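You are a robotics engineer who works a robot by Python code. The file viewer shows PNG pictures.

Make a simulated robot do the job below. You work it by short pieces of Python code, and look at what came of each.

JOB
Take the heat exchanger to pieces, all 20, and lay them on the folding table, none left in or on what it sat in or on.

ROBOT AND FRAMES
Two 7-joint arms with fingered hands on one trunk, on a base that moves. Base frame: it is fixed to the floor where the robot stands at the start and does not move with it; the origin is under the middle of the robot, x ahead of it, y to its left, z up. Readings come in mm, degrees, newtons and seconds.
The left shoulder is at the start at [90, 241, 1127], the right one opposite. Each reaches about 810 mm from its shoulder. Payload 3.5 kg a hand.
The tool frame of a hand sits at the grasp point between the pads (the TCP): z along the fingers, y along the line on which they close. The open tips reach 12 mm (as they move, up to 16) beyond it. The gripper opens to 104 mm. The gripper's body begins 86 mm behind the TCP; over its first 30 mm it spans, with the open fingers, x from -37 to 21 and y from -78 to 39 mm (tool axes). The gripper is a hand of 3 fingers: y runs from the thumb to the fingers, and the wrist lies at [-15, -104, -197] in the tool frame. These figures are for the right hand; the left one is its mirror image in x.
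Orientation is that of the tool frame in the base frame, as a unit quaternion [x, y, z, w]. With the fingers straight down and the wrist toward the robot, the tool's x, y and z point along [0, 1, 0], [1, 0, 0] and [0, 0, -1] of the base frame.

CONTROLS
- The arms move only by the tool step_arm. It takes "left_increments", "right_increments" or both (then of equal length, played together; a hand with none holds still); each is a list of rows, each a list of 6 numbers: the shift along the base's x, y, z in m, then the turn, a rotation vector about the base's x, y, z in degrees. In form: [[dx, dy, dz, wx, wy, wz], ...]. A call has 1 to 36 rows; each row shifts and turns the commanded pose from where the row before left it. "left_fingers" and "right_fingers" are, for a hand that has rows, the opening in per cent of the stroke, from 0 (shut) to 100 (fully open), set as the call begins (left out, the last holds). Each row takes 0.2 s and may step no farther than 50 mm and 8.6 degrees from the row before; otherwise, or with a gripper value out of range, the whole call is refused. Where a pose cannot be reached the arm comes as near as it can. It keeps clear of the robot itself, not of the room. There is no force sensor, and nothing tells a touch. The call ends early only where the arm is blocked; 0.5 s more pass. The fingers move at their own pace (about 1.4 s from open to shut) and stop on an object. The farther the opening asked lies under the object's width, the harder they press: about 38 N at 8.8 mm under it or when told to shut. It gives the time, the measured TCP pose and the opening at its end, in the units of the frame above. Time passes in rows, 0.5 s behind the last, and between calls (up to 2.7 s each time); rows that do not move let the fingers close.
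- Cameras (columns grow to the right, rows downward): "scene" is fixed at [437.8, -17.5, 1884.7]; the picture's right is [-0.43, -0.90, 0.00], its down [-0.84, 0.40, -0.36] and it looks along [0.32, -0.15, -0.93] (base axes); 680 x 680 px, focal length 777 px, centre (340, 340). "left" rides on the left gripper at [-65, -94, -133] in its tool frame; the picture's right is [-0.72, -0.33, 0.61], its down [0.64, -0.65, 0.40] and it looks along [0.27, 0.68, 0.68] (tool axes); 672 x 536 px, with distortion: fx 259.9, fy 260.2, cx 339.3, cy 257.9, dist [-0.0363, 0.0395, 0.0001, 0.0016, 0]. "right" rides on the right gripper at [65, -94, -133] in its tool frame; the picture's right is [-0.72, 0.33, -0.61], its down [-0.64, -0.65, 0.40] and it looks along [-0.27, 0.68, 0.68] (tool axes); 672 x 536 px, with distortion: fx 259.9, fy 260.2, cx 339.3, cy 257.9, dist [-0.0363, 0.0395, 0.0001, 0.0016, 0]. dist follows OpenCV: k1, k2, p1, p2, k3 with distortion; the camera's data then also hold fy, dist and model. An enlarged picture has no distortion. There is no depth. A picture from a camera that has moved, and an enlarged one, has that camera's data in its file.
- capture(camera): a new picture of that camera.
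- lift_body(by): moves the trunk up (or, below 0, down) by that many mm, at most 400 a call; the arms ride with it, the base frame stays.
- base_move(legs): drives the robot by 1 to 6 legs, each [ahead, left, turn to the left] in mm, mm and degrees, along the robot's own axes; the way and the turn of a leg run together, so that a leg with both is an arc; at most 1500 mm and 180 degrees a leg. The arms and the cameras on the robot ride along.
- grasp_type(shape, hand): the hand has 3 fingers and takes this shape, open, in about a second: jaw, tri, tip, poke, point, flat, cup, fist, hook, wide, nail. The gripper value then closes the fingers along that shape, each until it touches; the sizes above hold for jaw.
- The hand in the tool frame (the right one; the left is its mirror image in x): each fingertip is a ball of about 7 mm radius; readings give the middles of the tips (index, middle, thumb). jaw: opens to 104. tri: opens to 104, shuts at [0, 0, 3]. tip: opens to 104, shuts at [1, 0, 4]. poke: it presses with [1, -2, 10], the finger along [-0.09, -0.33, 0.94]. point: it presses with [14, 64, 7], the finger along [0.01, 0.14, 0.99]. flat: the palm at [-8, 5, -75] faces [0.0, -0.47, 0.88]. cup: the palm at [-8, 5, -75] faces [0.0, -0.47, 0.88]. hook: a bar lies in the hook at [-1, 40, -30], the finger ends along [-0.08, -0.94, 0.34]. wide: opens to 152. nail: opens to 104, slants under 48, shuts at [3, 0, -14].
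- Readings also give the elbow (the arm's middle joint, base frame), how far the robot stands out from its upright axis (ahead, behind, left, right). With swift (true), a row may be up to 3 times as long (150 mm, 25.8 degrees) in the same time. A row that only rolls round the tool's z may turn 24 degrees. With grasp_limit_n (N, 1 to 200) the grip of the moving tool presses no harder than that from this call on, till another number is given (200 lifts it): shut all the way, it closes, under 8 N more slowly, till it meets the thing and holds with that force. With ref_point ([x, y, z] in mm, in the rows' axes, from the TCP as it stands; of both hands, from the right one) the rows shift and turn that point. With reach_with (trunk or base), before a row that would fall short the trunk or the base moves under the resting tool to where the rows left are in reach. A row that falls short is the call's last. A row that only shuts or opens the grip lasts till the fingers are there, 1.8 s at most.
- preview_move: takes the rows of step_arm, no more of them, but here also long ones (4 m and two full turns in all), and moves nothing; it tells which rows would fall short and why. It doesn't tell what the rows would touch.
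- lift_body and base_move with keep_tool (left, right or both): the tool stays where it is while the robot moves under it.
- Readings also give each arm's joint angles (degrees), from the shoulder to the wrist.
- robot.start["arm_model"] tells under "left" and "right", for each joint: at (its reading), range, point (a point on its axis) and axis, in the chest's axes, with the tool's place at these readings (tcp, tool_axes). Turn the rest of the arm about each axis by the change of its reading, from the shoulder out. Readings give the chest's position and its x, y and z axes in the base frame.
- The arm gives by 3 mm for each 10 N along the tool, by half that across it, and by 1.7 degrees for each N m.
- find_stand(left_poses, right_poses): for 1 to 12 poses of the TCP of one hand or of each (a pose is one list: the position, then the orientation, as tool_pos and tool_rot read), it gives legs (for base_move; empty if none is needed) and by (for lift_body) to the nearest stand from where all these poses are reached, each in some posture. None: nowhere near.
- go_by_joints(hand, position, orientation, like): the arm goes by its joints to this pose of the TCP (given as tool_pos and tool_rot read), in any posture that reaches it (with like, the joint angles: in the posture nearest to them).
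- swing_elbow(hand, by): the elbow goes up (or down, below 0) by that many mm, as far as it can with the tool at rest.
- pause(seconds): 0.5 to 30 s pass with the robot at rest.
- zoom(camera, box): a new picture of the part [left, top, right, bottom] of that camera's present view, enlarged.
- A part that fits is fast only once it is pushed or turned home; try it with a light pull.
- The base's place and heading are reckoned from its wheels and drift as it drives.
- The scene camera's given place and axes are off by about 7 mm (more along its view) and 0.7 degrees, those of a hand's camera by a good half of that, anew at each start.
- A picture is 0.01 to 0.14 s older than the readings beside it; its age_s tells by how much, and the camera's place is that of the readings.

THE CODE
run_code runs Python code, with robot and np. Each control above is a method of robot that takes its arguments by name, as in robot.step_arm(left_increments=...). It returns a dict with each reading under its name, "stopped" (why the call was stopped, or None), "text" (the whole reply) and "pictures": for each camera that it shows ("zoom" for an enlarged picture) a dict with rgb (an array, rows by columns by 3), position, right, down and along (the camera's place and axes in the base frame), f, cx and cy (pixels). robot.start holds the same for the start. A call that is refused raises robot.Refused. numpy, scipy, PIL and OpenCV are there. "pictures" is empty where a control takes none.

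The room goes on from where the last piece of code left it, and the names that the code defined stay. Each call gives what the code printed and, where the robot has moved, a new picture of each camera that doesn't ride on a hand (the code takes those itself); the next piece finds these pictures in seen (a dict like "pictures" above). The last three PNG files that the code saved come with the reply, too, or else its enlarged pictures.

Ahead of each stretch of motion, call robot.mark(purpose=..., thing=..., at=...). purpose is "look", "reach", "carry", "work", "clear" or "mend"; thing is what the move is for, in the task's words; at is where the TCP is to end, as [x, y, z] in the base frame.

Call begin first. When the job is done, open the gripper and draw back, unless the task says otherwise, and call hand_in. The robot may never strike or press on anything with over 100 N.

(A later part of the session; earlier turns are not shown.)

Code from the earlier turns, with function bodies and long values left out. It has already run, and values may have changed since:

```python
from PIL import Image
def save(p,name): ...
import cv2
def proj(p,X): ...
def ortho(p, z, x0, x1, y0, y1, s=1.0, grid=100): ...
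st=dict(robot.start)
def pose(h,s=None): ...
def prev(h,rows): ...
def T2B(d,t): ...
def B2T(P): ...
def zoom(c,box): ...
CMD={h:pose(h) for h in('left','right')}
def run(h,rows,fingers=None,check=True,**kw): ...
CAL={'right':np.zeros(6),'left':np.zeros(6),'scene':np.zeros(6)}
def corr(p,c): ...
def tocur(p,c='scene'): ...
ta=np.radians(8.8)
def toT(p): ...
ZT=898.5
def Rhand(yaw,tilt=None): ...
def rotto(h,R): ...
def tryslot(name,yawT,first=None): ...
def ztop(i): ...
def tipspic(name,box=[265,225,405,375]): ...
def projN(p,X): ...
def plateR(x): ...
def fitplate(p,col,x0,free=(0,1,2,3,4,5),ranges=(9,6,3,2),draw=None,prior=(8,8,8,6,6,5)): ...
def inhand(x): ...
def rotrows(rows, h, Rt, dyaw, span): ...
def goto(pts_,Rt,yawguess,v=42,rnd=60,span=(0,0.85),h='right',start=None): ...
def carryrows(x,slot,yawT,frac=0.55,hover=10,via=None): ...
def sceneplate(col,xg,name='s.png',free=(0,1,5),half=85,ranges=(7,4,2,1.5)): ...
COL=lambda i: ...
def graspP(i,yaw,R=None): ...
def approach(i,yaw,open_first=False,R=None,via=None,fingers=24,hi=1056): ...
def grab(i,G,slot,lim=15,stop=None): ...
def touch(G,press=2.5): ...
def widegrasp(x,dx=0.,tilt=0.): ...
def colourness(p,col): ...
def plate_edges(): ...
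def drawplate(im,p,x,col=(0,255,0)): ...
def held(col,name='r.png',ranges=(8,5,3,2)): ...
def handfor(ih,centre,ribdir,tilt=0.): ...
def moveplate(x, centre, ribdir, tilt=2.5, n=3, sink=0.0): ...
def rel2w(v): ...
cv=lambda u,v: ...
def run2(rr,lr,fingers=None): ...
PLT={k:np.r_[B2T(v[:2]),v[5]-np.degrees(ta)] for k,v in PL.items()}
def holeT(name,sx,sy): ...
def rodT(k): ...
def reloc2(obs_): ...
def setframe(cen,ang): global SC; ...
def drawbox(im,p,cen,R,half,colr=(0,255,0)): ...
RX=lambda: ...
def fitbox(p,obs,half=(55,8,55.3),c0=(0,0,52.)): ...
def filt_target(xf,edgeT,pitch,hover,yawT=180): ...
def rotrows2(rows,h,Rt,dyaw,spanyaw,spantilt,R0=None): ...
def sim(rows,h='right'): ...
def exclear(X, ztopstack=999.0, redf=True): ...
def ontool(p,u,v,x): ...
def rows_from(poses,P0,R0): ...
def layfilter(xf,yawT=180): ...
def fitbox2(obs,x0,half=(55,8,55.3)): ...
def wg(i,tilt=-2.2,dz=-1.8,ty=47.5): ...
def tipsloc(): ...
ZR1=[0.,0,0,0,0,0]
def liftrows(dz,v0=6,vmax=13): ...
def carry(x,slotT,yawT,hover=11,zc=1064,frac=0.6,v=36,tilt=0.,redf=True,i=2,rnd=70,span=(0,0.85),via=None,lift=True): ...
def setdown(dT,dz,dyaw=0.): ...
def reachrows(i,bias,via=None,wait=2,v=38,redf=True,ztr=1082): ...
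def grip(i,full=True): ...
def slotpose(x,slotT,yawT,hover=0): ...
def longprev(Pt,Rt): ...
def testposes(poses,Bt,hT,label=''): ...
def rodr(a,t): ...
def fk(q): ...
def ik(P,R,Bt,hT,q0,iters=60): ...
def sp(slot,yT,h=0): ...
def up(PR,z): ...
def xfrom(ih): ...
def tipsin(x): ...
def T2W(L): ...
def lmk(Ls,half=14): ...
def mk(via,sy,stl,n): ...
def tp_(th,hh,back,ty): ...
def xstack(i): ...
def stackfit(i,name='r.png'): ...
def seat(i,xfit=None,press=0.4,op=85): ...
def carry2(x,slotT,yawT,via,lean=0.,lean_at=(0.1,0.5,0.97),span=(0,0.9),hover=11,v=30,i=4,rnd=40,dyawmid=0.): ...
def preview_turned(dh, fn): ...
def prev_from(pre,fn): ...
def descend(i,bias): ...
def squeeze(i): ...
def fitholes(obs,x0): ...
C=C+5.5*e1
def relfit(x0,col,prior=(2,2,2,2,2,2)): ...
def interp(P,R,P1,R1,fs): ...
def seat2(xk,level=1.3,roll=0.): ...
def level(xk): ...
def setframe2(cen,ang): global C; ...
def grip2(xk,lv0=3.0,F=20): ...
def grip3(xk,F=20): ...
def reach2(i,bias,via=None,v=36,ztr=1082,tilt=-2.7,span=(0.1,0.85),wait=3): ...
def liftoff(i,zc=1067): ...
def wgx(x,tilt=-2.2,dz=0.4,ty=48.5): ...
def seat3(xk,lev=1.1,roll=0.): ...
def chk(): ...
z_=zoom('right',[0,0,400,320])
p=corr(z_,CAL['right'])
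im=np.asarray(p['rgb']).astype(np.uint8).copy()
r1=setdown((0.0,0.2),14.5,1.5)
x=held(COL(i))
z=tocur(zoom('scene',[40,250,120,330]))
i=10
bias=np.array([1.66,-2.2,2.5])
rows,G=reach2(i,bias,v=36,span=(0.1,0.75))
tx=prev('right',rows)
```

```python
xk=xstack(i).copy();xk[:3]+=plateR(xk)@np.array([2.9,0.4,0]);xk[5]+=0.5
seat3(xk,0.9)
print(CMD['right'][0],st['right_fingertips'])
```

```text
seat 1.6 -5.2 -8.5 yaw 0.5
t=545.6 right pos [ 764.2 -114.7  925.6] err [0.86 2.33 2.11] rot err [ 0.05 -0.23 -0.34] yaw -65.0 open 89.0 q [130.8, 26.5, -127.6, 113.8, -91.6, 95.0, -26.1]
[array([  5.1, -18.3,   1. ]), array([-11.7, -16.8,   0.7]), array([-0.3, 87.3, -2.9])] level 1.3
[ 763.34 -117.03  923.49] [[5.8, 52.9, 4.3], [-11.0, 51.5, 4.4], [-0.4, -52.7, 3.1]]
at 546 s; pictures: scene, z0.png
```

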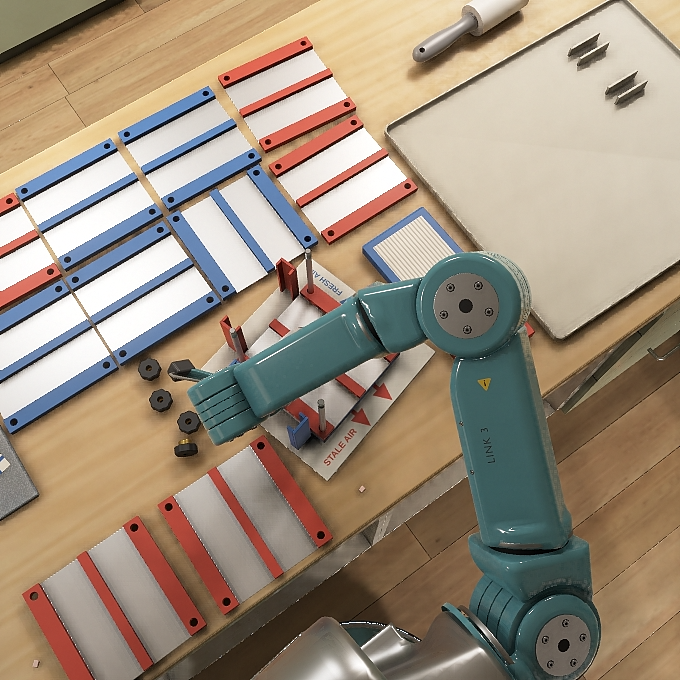

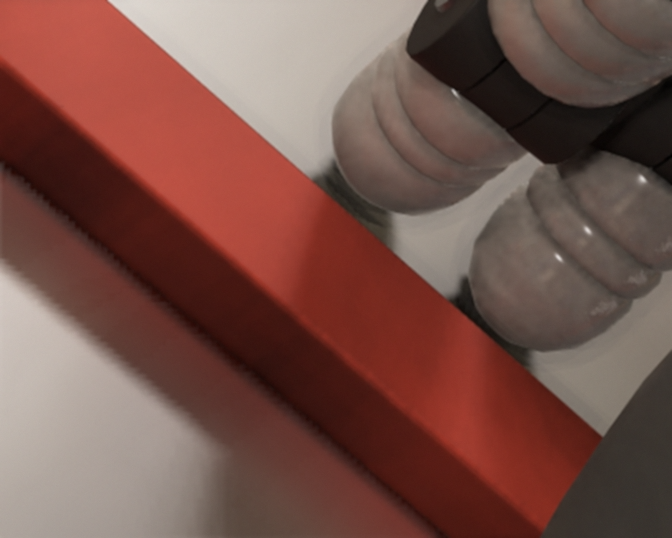

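```python
d=plateR(xk)@np.array([0,0.9,-0.3])/1000
run('right',[[*map(float,d),0,0,0],ZR1,ZR1],fingers=0,grasp_limit_n=32)
print(st['right_fingertips']);print(tipsin(xk),'level %.1f'%level(xk));save(zoom('right',[300,235,370,291]),'z0.png')
x=held(COL(i));print(x[:2]-C)
```

```text
t=546.7 right pos [ 764.9 -113.6  927.2] err [1.93 2.62 4.01] rot err [-0.17 -0.28 -0.34] yaw -65.0 open 78.3 q [130.8, 26.3, -127.6, 113.8, -91.6, 95.1, -26.0]
[[6.0, 47.3, 4.2], [-10.8, 47.1, 3.3], [-0.4, -47.7, 2.8]]
[array([  6.4, -12. ,   2.6]), array([-10.4, -11.6,   3.4]), array([ 0.8, 83. , -1. ])] level 3.1
plate [ 778.59 -147.69  922.42   -0.71    0.91   24.09] inl (55, 63) in tool [-1.61 36.41  6.67] tilt(tool) [-0.27 -1.12] dyaw -0.3 open 78.3
[1.96 0.02]
at 547 s; pictures: scene, z0.png, r.png
```

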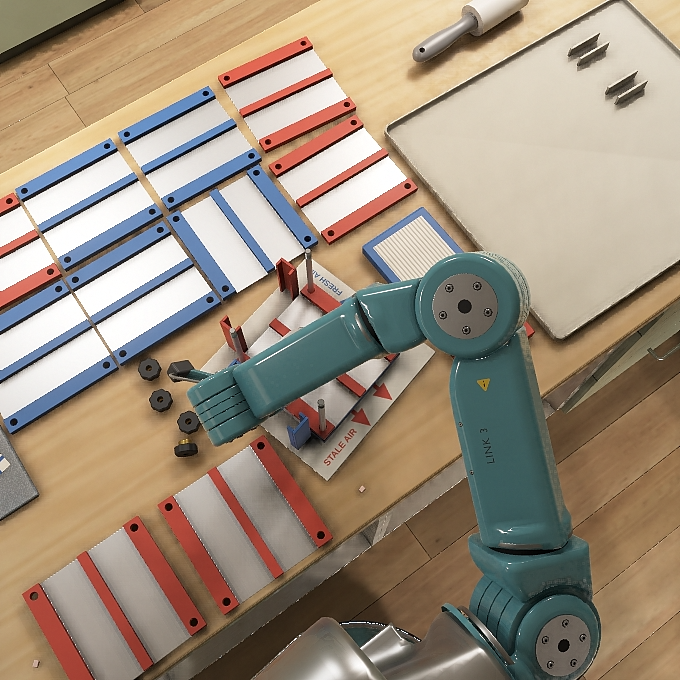

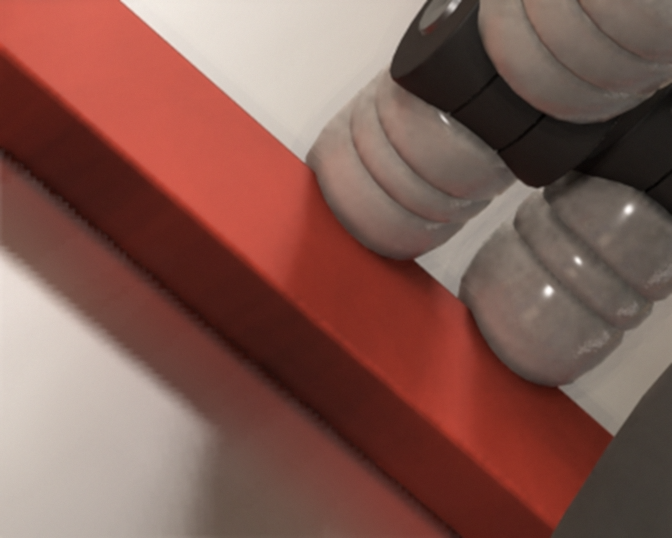

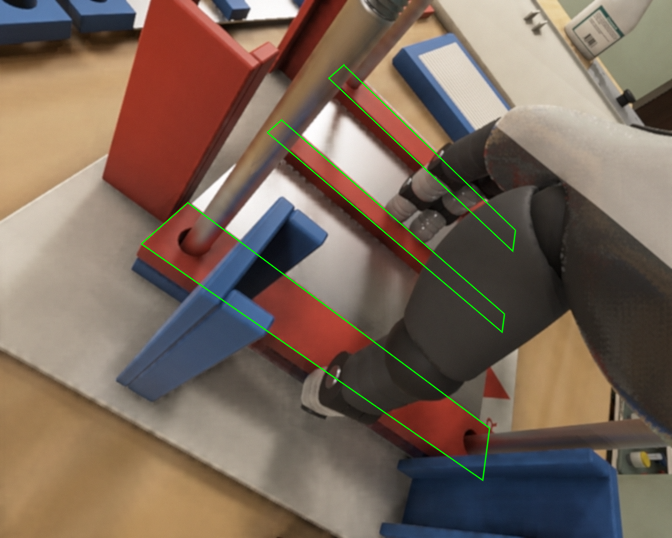

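```python
robot.mark(purpose='mend',thing='heat exchanger plate 11',at=[float(a) for a in pose('right')[0]+[0,0,-1.2]])
d=plateR(xk)@np.array([-1.0,0.6,-1.2])/1000
run('right',[ZR1,ZR1,[*map(float,d),0,0,0],ZR1],fingers=87)
print(st['right_fingertips']);print(tipsin(xk),'level %.1f'%level(xk));save(zoom('right',[300,235,370,291]),'z0.png')
```

```text
t=548.7 right pos [ 763.8 -115.8  925.1] err [1.99 0.29 3.11] rot err [-0.06 -0.25 -0.34] yaw -65.0 open 88.2 q [130.7, 26.5, -127.7, 114.1, -91.8, 95.0, -25.7]
[[6.1, 52.7, 3.7], [-11.1, 51.7, 3.5], [0.1, -53.3, 2.2]]
[array([  4.5, -18.9,   1.2]), array([-12.7, -17.7,   1.2]), array([-0.6, 87.1, -2.7])] level 0.9
at 549 s; pictures: scene, z0.png
```

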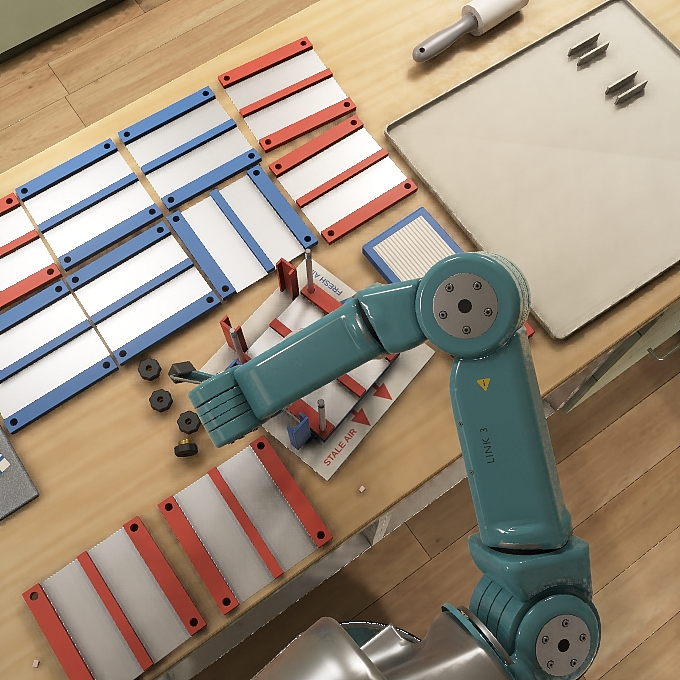

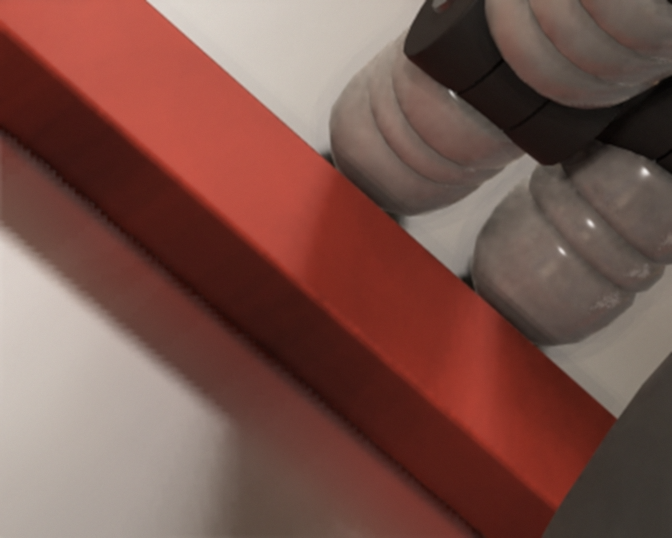

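```python
run('right',[ZR1]*3,fingers=0,grasp_limit_n=32)
print(st['right_fingertips']);print(tipsin(xk),'level %.1f'%level(xk));save(zoom('right',[300,235,370,291]),'z0.png')
```

```text
t=550.0 right pos [ 763.6 -115.5  925.2] err [1.79 0.59 3.21] rot err [ 0.03 -0.11 -0.34] yaw -65.0 open 78.6 q [130.7, 26.5, -127.7, 114.1, -91.7, 95.0, -25.7]
[[5.9, 47.1, 4.3], [-11.6, 48.0, 2.4], [0.6, -48.0, 2.2]]
[array([  4.3, -13. ,   0.3]), array([-13.2, -13.6,   2.2]), array([-0.2, 82.2, -2.2])] level 0.9
at 550 s; pictures: scene, z0.png
```

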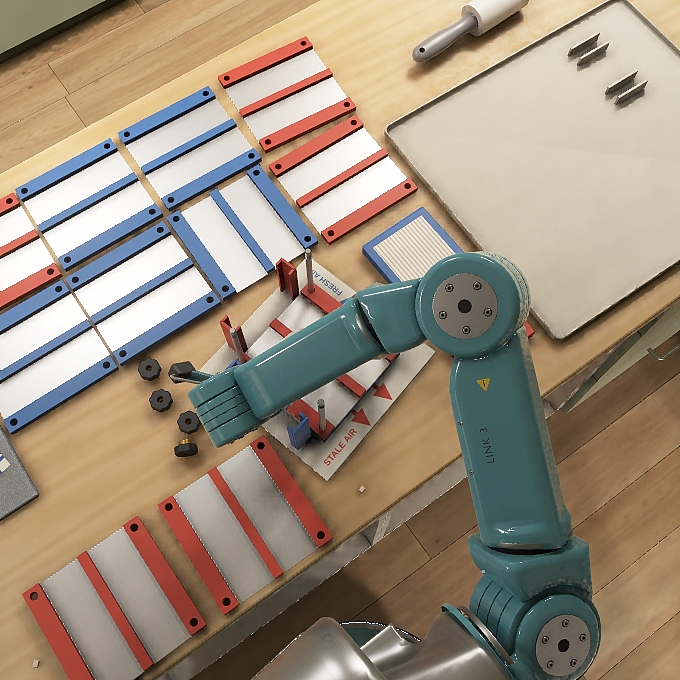

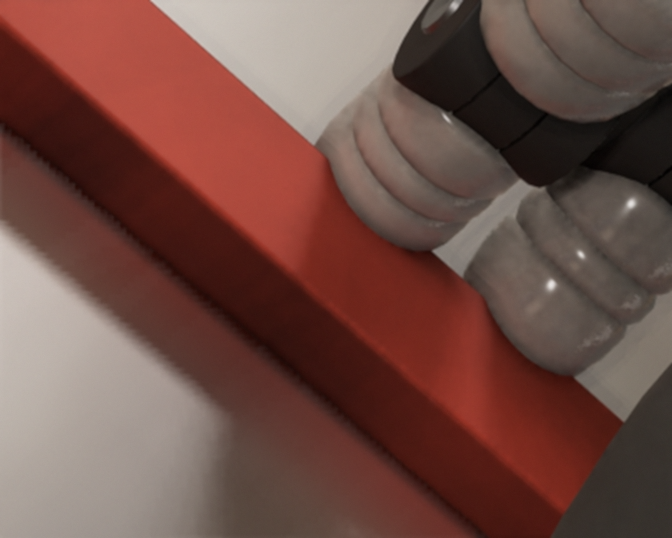

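```python
robot.mark(purpose='carry',thing='heat exchanger plate 11',at=[float(a) for a in np.r_[T2B(237,289),912]])
P0g=pose('right')[0].copy();R0g=pose('right')[1].copy()
dzs=[2,3,4,7,10]+[12]*5+[8];print(sum(dzs))
run('right',[[-0.0004*d/94,0.0007*d/94,d/1000,0,0,0] for d in dzs])
x=chk()
```

```text
94
t=552.7 right pos [ 763.3 -114.5 1017.9] err [1.89 0.89 1.91] rot err [ 0.16 -0.2  -0.34] yaw -65.0 open 77.0 q [141.0, 28.7, -122.4, 112.0, -83.3, 102.1, -34.7]
[[5.8, 47.4, 3.4], [-10.6, 47.2, 4.2], [-0.2, -47.3, 2.8]] [-0.3  1.  92.7] [ 0.14 -0.09  0.  ]
plate [ 779.34 -147.49 1016.2    -0.12    0.08   23.53] inl (69, 86) in tool [ 0.98 36.55  3.39] tilt(tool) [-0.07 -0.12] dyaw -0.8 open 77.0
from rods [2.7  0.22]
at 553 s; pictures: scene, z.png, r.png
```

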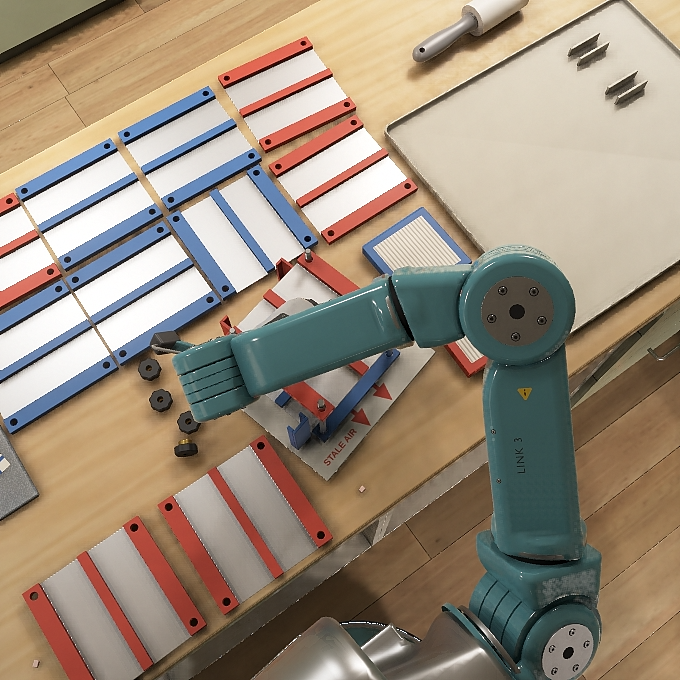

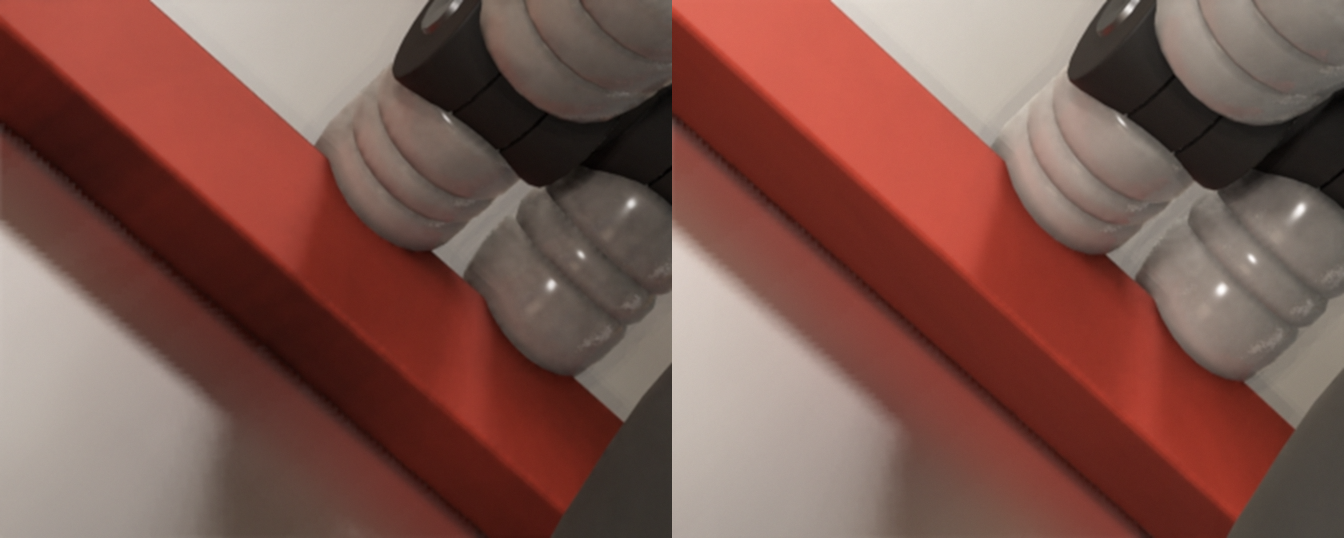

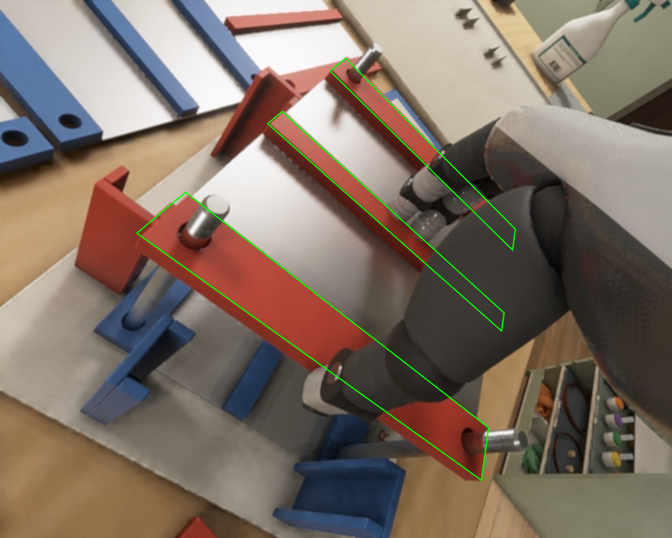

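```python
run('right',[[0,0,d/1000,0,0,0] for d in (6,10,11,11,8,4)])
x=chk()
```

```text
t=554.3 right pos [ 763.8 -115.1 1067.5] err [2.39 0.29 1.51] rot err [ 0.16 -0.2  -0.34] yaw -65.0 open 76.9 q [145.4, 29.2, -119.2, 108.2, -79.9, 106.9, -40.4]
[[5.8, 47.4, 3.4], [-10.6, 47.2, 4.2], [-0.2, -47.3, 2.8]] [  0.2   0.4 142.3] [ 0.14 -0.09  0.  ]
plate [ 778.91 -148.11 1065.73    0.35   -0.89   23.81] inl (83, 96) in tool [ 0.13 36.18  3.44] tilt(tool) [-0.05  0.96] dyaw -0.6 open 76.9
from rods [ 2.27 -0.4 ]
at 554 s; pictures: scene, z.png, r.png
```

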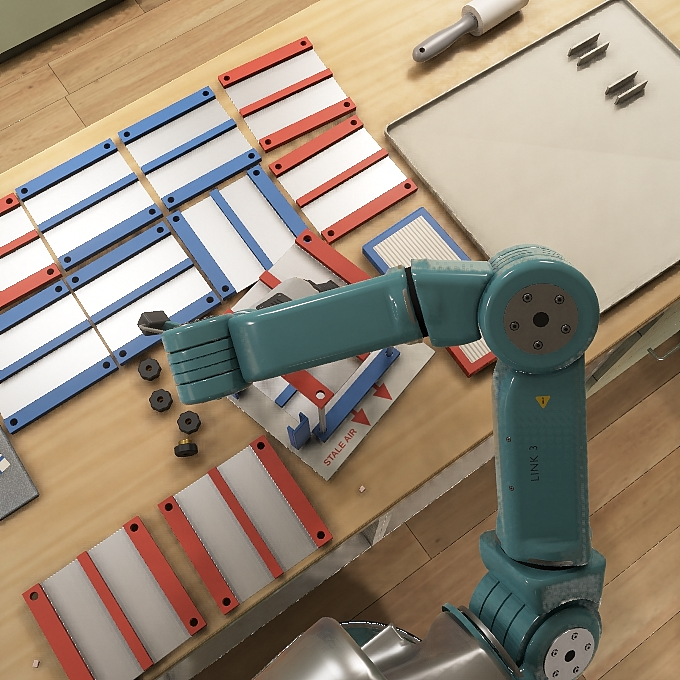

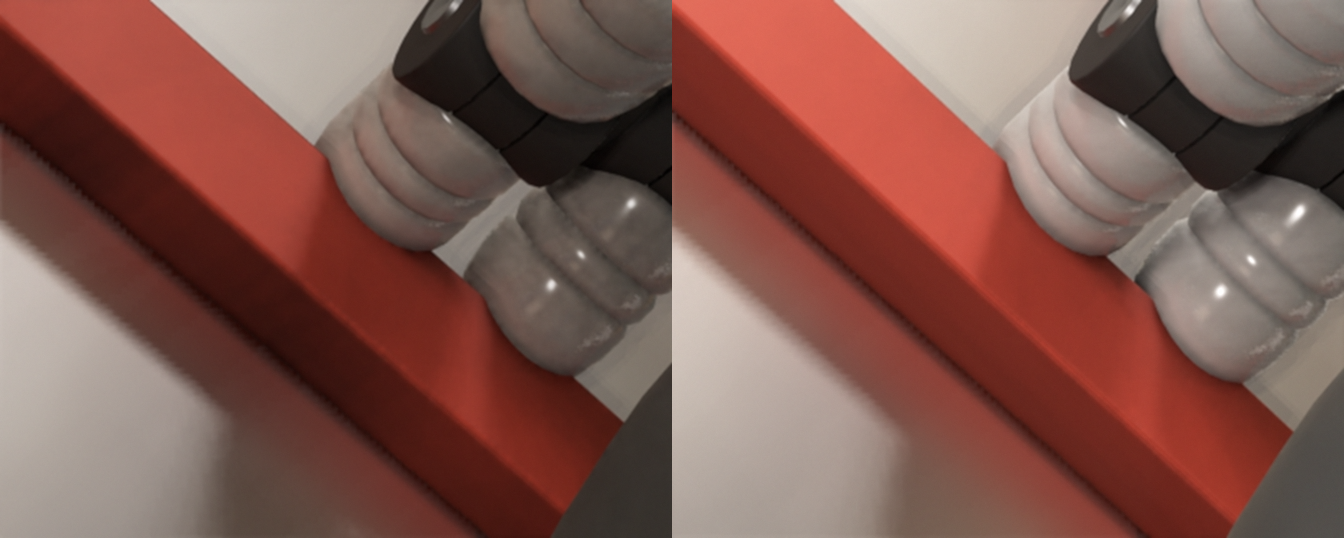

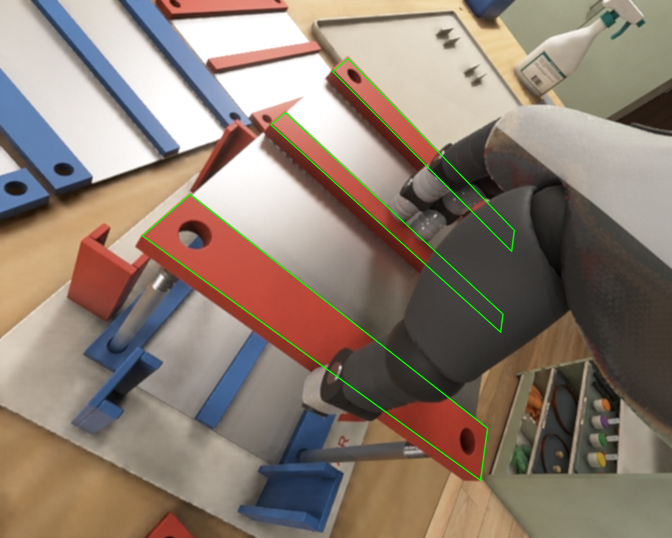

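```python
z=toT(tocur(zoom('scene',[0,330,260,590])))
im=ortho(z,912,140,400,130,420,s=3,grid=20);Image.fromarray(im).save('s.png')
```

```text
at 554 s; pictures: s.png
```

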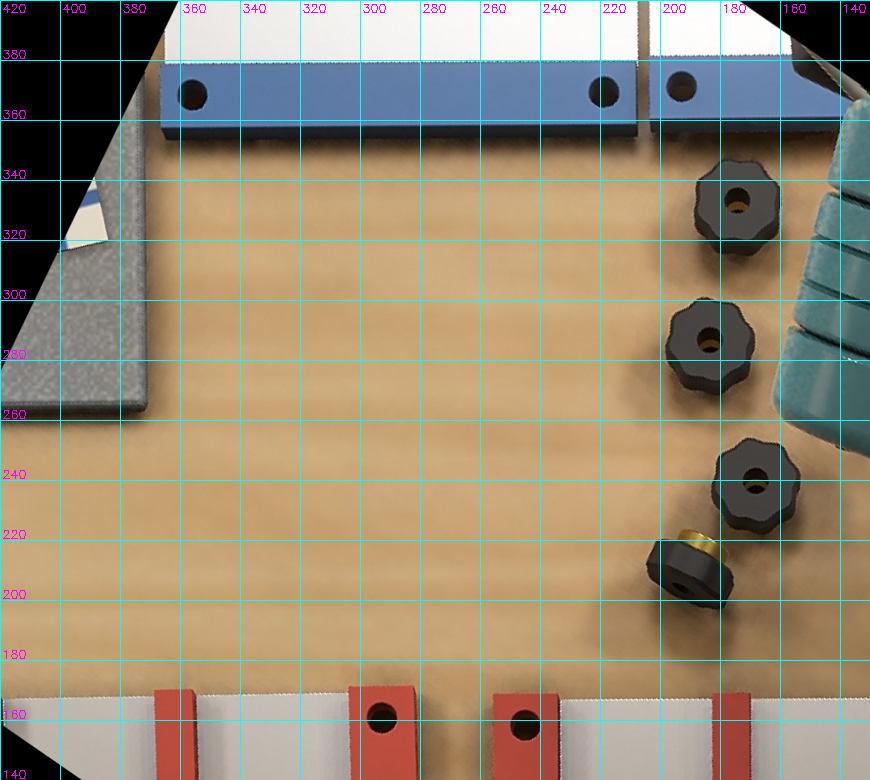

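```python
BIAS=np.array([2.0,0.3,1.5])
rows,cl,Pt=carry2(x,(273,290.3),-1.2,via=[(248,185,1066),(271,285,1000)],span=(0.03,0.85),rnd=45,v=26,i=i,hover=36)
print(len(rows),cl,Pt);print(np.round(np.array(rows)*[1000,1000,1000,1,1,1],1))
tx=prev('right',rows);print(tx)
```

```text
14 [ 14.  14.  16.  16.  15.  14.   8.  25.  48.  66.  87. 102.  96.  93.] [751.37 161.05 944.3 ]
[[ -1.8  15.5   0.   -0.    0.    3.7]
 [ -3.   25.8   0.   -0.    0.1   6.4]
 [ -3.   25.8   0.   -0.    0.1   6.4]
 [ -3.   25.8   0.   -0.    0.1   6.4]
 [ -3.   25.8   0.   -0.    0.    6.4]
 [ -2.6  25.8  -1.4  -0.    0.    6.4]
 [ -1.2  25.3  -5.6  -0.1   0.    6.4]
 [  0.3  23.9 -10.1  -0.1   0.    6.4]
 [  1.6  22.2 -13.5  -0.1   0.    6.4]
 [  1.8  21.7 -14.2  -0.1   0.    6.4]
 [  1.6  18.8 -17.7  -0.1   0.    6.4]
 [  1.2  12.7 -22.5  -0.1   0.    5.7]
 [  0.8   5.9 -25.2   0.    0.    0. ]
 [  0.3   1.2 -11.6   0.    0.    0. ]]
every row is in reach
right fingertips at the last pose, as now bent (base frame): [[799.0, 173.0, 944.0], [801.0, 157.0, 944.0], [707.0, 156.0, 941.0]]
at 554 s; pictures: scene
```

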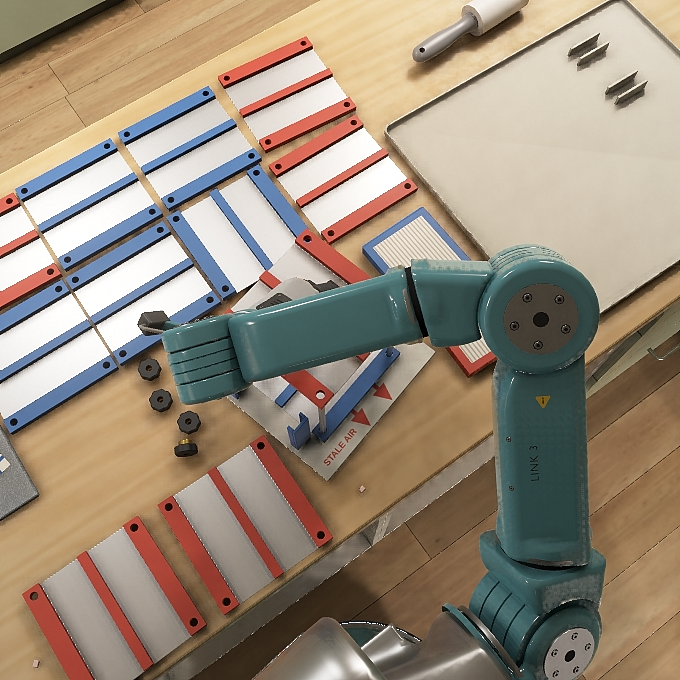

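```python
rows,cl,Pt=carry2(x,(273,290.3),-1.2,via=[(252,208,1066),(271,287,1005)],span=(0.03,0.85),rnd=40,v=26,i=i,hover=36)
print(len(rows),cl,Pt)
if cl.min()>=11:
    run('right',rows)
    print(st['right_fingertips'])
    x=held(COL(i));print(B2T(x[:2]),x[2],x[5]-np.degrees(ta))
    xs_=sceneplate(COL(i),np.r_[x[:3],0,0,x[5]])
```

```text
15 [ 14.  14.  16.  16.  15.  15.  15.  15.  44.  62.  79.  96. 106.  97.  93.] [751.37 161.05 944.3 ]
t=557.7 right pos [753.5 161.5 947.4] err [2.13 0.45 3.1 ] rot err [ 0.14 -0.04 -0.33] yaw 8.0 open 78.2 q [126.0, 2.1, -113.5, 100.5, -109.5, 72.2, -73.4]
[[5.8, 47.4, 3.4], [-10.6, 47.2, 4.2], [-0.2, -47.3, 2.8]]
plate [793.16 166.25 942.45   1.38  -1.41  97.06] inl (85, 105) in tool [-0.32 39.67  6.79] tilt(tool) [-1.57  1.18] dyaw -0.3 open 78.2
[276.78 289.68] 942.4481241677414 88.73154601592289
scene: T [275.04 288.95] z 942.4 rot -2.0 (73, 109)
at 558 s; pictures: scene, r.png, s.png
```

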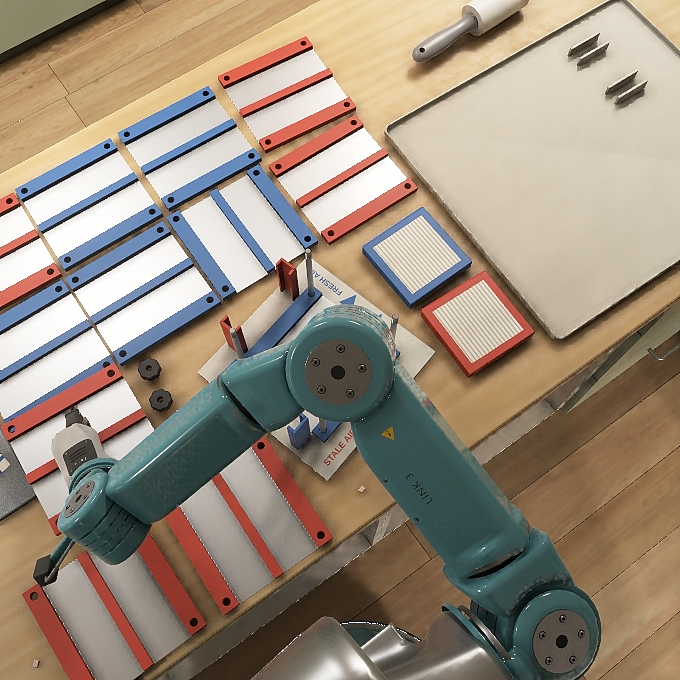

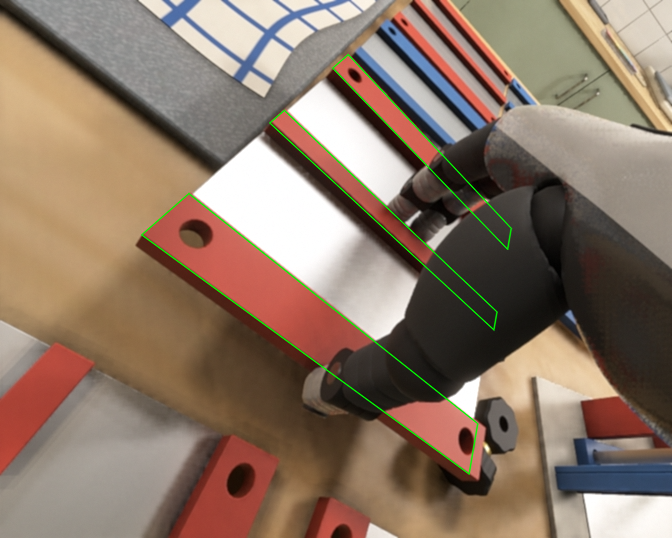

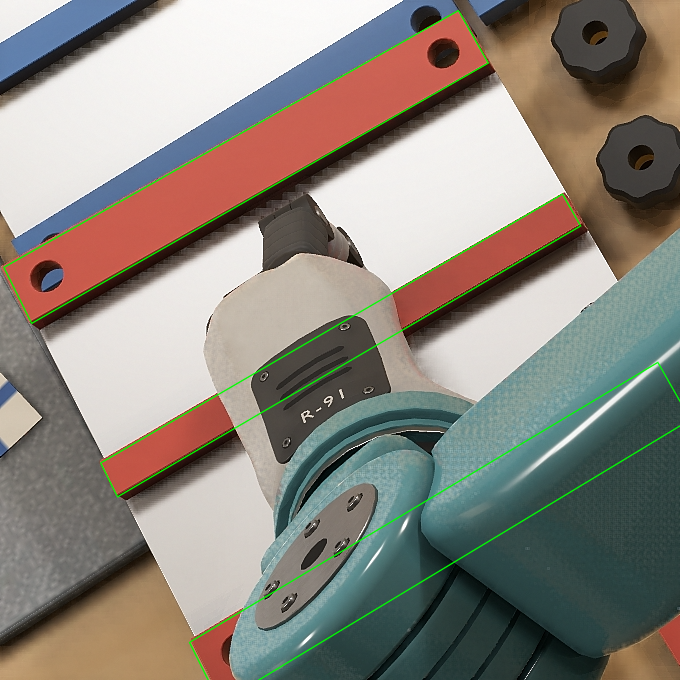

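```python
run('right',setdown((-1.0,0.0),24,0.5))
print(st['right_fingertips'])
x=held(COL(i));print(B2T(x[:2]),x[2],x[5]-np.degrees(ta))
xs_=sceneplate(COL(i),np.r_[x[:2],921,0,0,x[5]])
```

```text
t=558.7 right pos [753.2 160.4 922.7] err [ 2.82 -0.51  2.4 ] rot err [ 0.13 -0.04 -0.42] yaw 8.5 open 78.2 q [123.5, 1.5, -115.4, 100.8, -112.7, 71.1, -71.2]
[[6.6, 46.8, 4.2], [-10.6, 47.2, 4.2], [-0.2, -47.3, 2.8]]
plate [789.97 167.24 917.28   1.85  -0.65  98.04] inl (93, 99) in tool [ 1.86 37.07  7.11] tilt(tool) [-0.9   1.74] dyaw 0.2 open 78.2
[273.77 291.12] 917.283944050148 89.71560129258364
scene: T [272.75 289.37] z 921.0 rot -1.0 (75, 111)
at 559 s; pictures: scene, r.png, s.png
```

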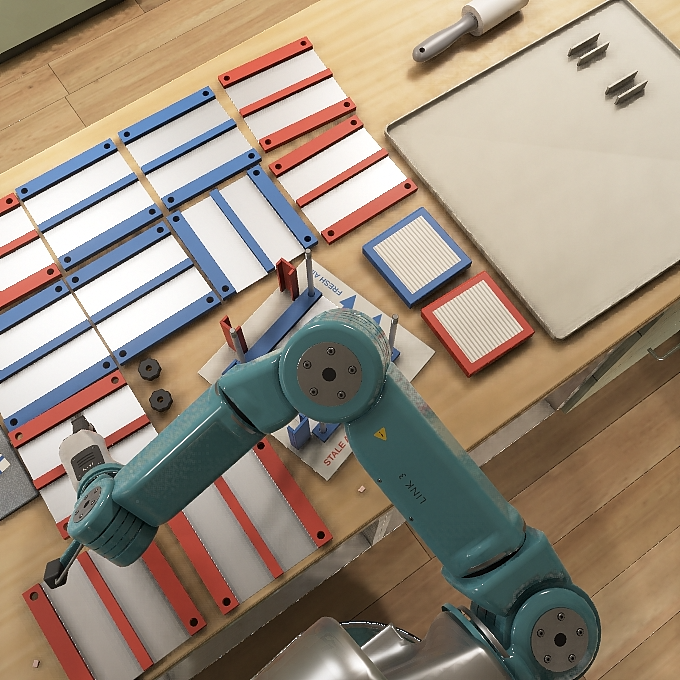

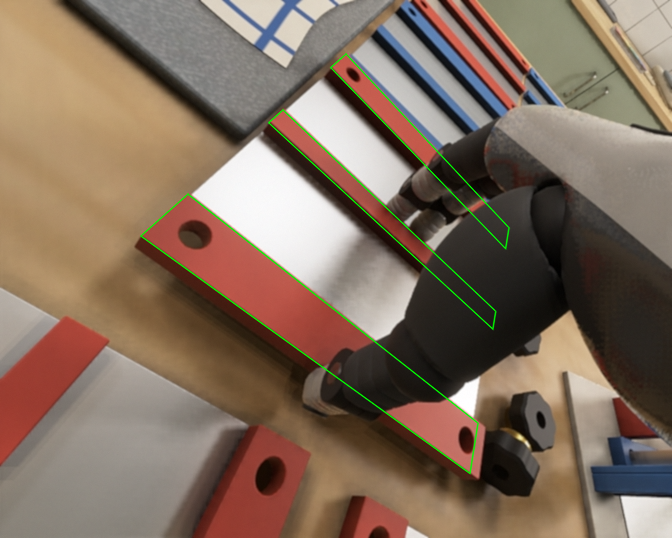

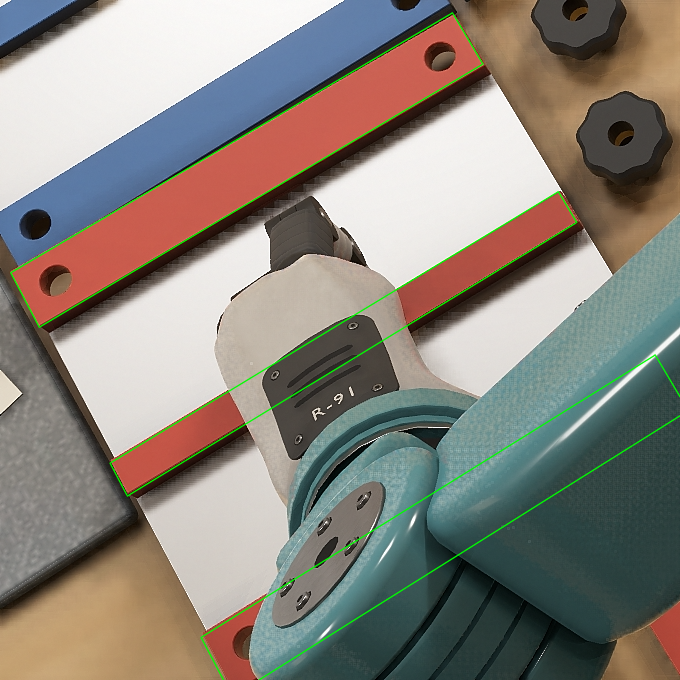

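```python
run('right',setdown((-0.3,-0.8),11.5,0.0)+[ZR1])
print(st['right_fingertips'])
save(zoom('right',[130,115,560,520]),'r.png')
xs_=sceneplate(COL(i),np.r_[x[:2],908.5,0,0,x[5]])
```

```text
t=559.6 right pos [750.9 160.1 912.5] err [0.7  0.03 3.7 ] rot err [ 0.28  0.13 -0.42] yaw 8.5 open 78.2 q [122.4, 1.2, -116.1, 100.7, -113.7, 70.7, -70.3]
[[6.6, 46.8, 4.2], [-10.6, 47.2, 4.2], [-0.2, -47.3, 2.8]]
scene: T [272.76 289.33] z 908.5 rot -1.0 (66, 93)
at 560 s; pictures: scene, r.png, s.png
```

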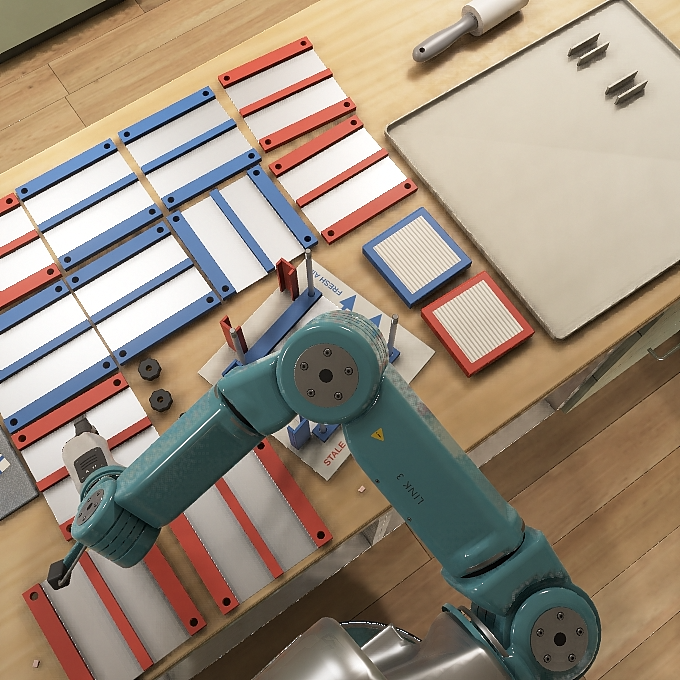

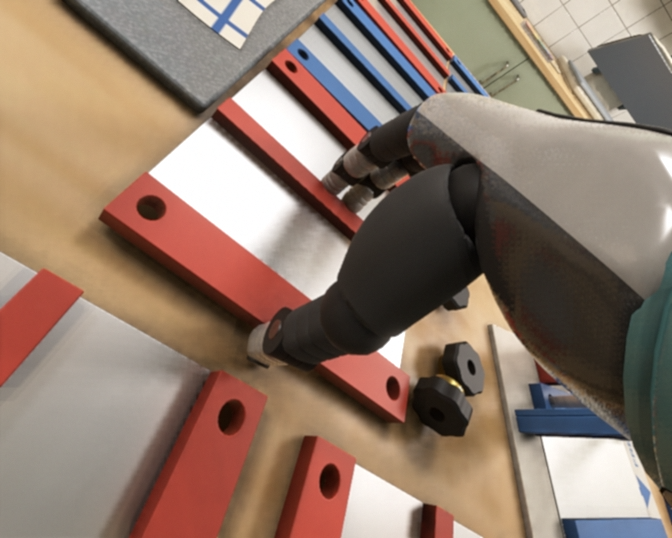

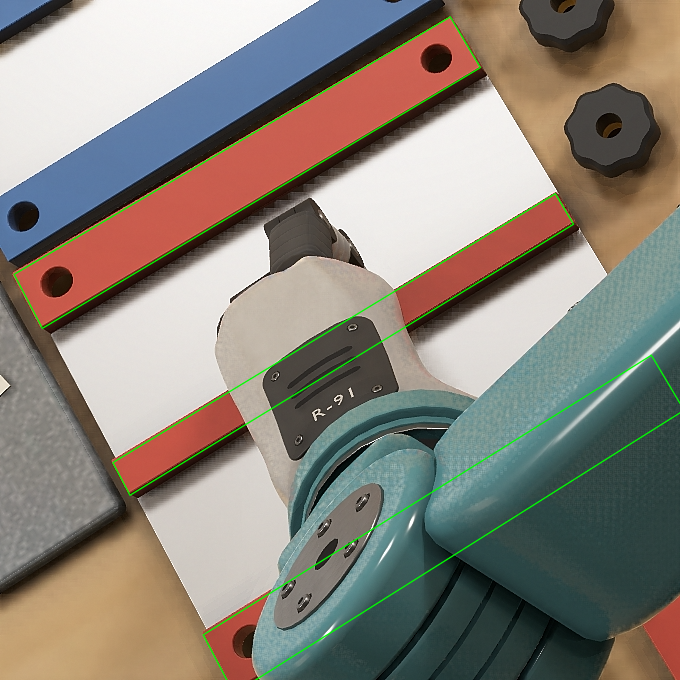

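```python
PLT['D1']=np.array([272.8,289.3,89.0])
i=11;bias=np.array([1.5,0.6,2.0])
rows,G=reach2(i,bias,v=36,span=(0.1,0.75),tilt=-1.9);print(np.round(np.array(rows)*[1000,1000,1000,1,1,1],1));tx=prev('right',rows);print(tx)
if np.linalg.norm(np.array(rows)[:,3:],axis=1).max()<8.6 and 'every row' in tx:
    robot.mark(purpose='reach',thing='heat exchanger plate 12',at=[float(a) for a in G])
    run('right',rows,fingers=87)
    xk=stackfit(i);xk=xstack(i)+0.6*(xk-xstack(i));print(tipsin(xk),level(xk),CMD['right'][0],G)
```

```text
22 clear [147. 147. 147. 148. 141. 137. 137. 126. 114.  96.  67.  41.  32.  29.  37.  52.  50.  50.  26.  10.   3.   3.]
[[  0.    0.    0.    0.    0.    0. ]
 [  0.    0.    0.    0.    0.    0. ]
 [  0.    0.    0.    0.    0.    0. ]
 [  0.    0.    9.    0.    0.    0. ]
 [ -0.2  -9.5  19.4   0.    0.    0. ]
 [ -0.3 -15.9  32.3   0.    0.    0.6]
 [ -0.3 -15.9  32.3   0.1   0.1   1.6]
 [ -0.3 -17.8  31.2   0.1   0.1   1.6]
 [ -0.5 -25.2  25.5   0.1   0.1   1.6]
 [ -0.7 -31.9  16.3   0.    0.1   1.6]
 [ -0.8 -35.3   6.1   0.    0.1   1.6]
 [ -0.9 -36.    0.1   0.    0.1   1.6]
 [ -0.9 -36.   -0.3   0.    0.1   1.6]
 [ -0.9 -36.   -0.3   0.    0.1   1.6]
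 [ -0.9 -35.8  -2.4   0.    0.1   1.6]
 [ -0.6 -25.1 -23.5   0.    0.1   1.6]
 [ -0.1  -2.9 -35.7   0.    0.    0. ]
 [  0.    0.  -36.    0.    0.    0. ]
 [  0.    0.  -36.    0.    0.    0. ]
 [  0.    0.  -16.2   0.    0.    0. ]
 [  0.    0.   -7.    0.    0.    0. ]
 [  0.    0.    0.    0.    0.    0. ]]
every row is in reach
right fingertips at the last pose, as now bent (base frame): [[785.0, -138.0, 923.0], [792.0, -153.0, 923.0], [702.0, -181.0, 921.0]]
t=565.0 right pos [ 745.9 -161.1  926.2] err [2.89 2.08 2.53] rot err [-0.05 -0.1  -0.26] yaw 24.6 open 89.6 q [127.5, 78.7, -120.7, 136.2, -120.5, 56.3, -126.7]
stack fit off [0.74 2.93 0.  ] 0.54 (58, 91)
[array([  6.2, -20.4,  11. ]), array([-11.2, -20.3,  11.3]), array([ 0.3, 85.5,  8.4])] 10.71617568512022 [ 743.01 -163.18  923.67] [ 744.51 -162.58  916.67]
at 565 s; pictures: scene, r.png
```

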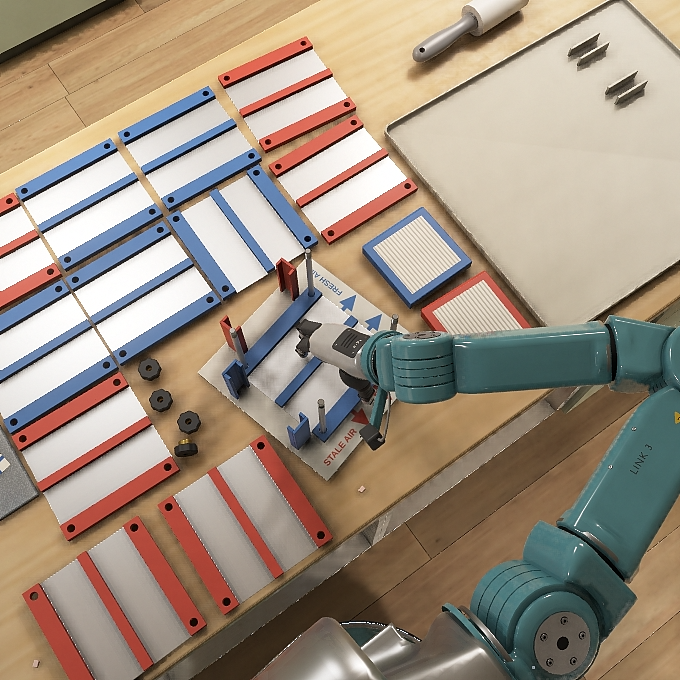

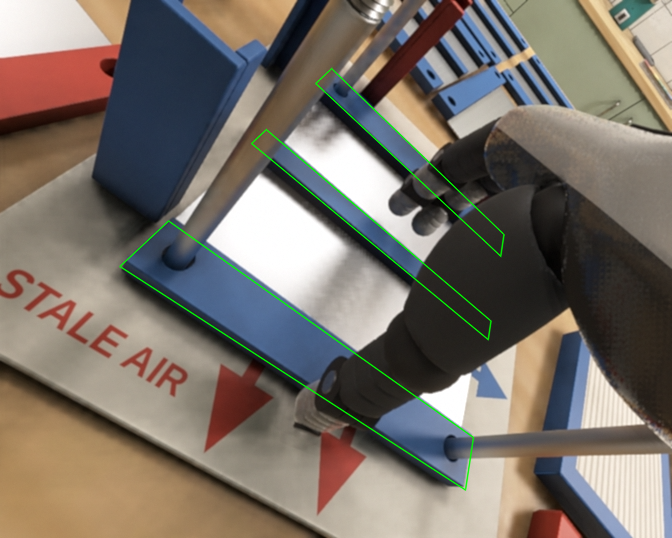

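```python
xk=xstack(i);d=plateR(xk)@np.array([0,1.7,-9.4])/1000
run('right',[[float(d[0]),float(d[1]),d[2]*0.4,0,0,0],[0,0,d[2]*0.4,0,0,0],[0,0,d[2]*0.2,0,0,0],ZR1])
print(tipsin(xk),'level %.1f'%level(xk),st['right_fingertips']);save(zoom('right',[300,235,370,291]),'z0.png')
save(zoom('right',[245,340,335,412]),'z.png')
```

```text
t=565.9 right pos [ 743.2 -162.5  916.4] err [1.74 1.38 2.13] rot err [ 0.11 -0.07 -0.26] yaw 24.6 open 89.6 q [126.0, 79.0, -121.3, 136.5, -122.7, 55.4, -125.8]
[array([  6.6, -15.6,   1.2]), array([-10.8, -15.6,   1.5]), array([ 0.2, 90.3, -1.5])] level 0.9 [[6.5, 52.0, 3.6], [-10.9, 52.1, 3.3], [-0.4, -53.9, 2.6]]
at 566 s; pictures: scene, z0.png, z.png
```

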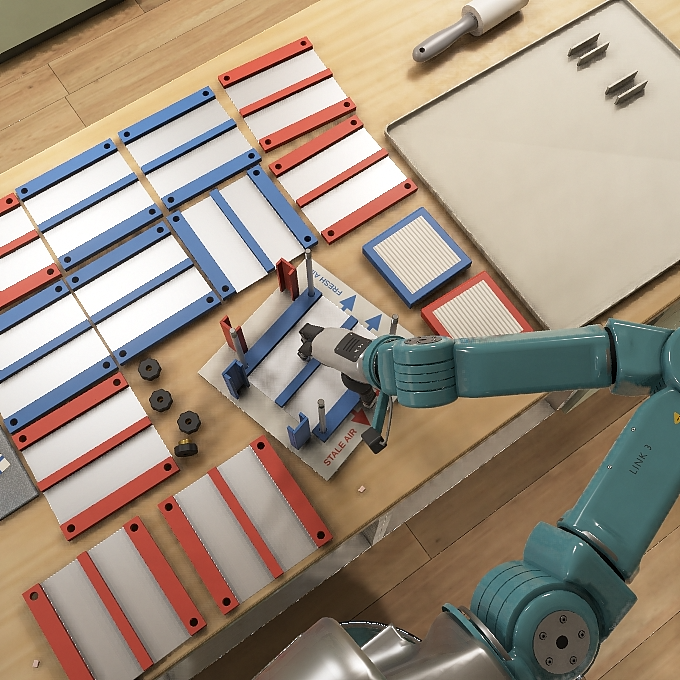

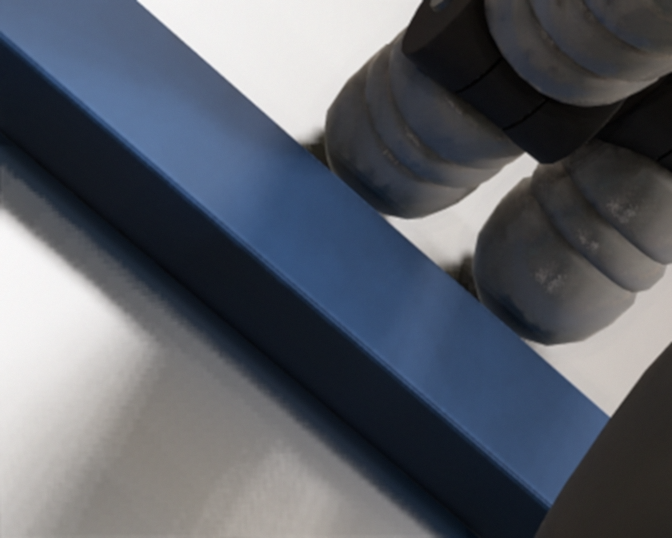

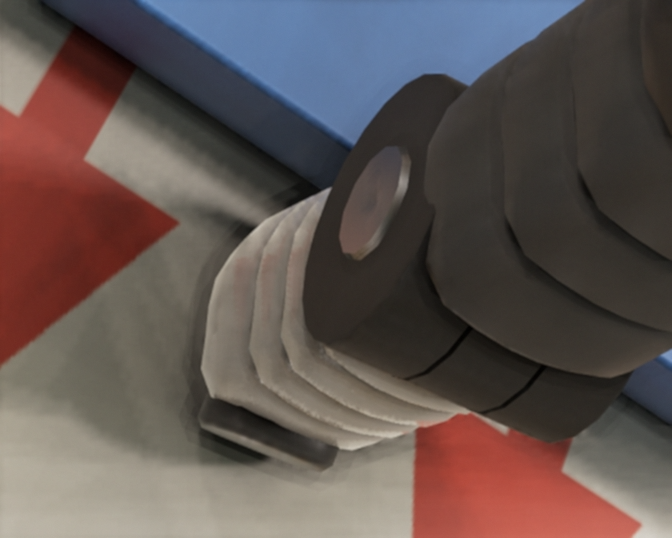

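```python
run('right',[[0,0,-0.0004,0,0,0],ZR1,ZR1],fingers=0,grasp_limit_n=32)
print(st['right_fingertips']);print(tipsin(xk),'level %.1f'%level(xk));save(zoom('right',[300,235,370,291]),'z0.png')
save(zoom('right',[245,340,335,412]),'z.png')
```

```text
t=567.0 right pos [ 743.1 -162.2  916.7] err [1.64 1.68 2.83] rot err [-0.22  0.28 -0.26] yaw 24.6 open 80.0 q [126.1, 78.9, -121.2, 136.4, -122.2, 55.6, -126.1]
[[5.6, 46.5, 4.1], [-11.0, 46.9, 3.8], [1.2, -49.2, 2.2]]
[array([  6. , -10.1,   0.5]), array([-10.6, -10.4,   0.8]), array([ 2. , 85.6, -0.2])] level 0.8
at 567 s; pictures: scene, z0.png, z.png
```

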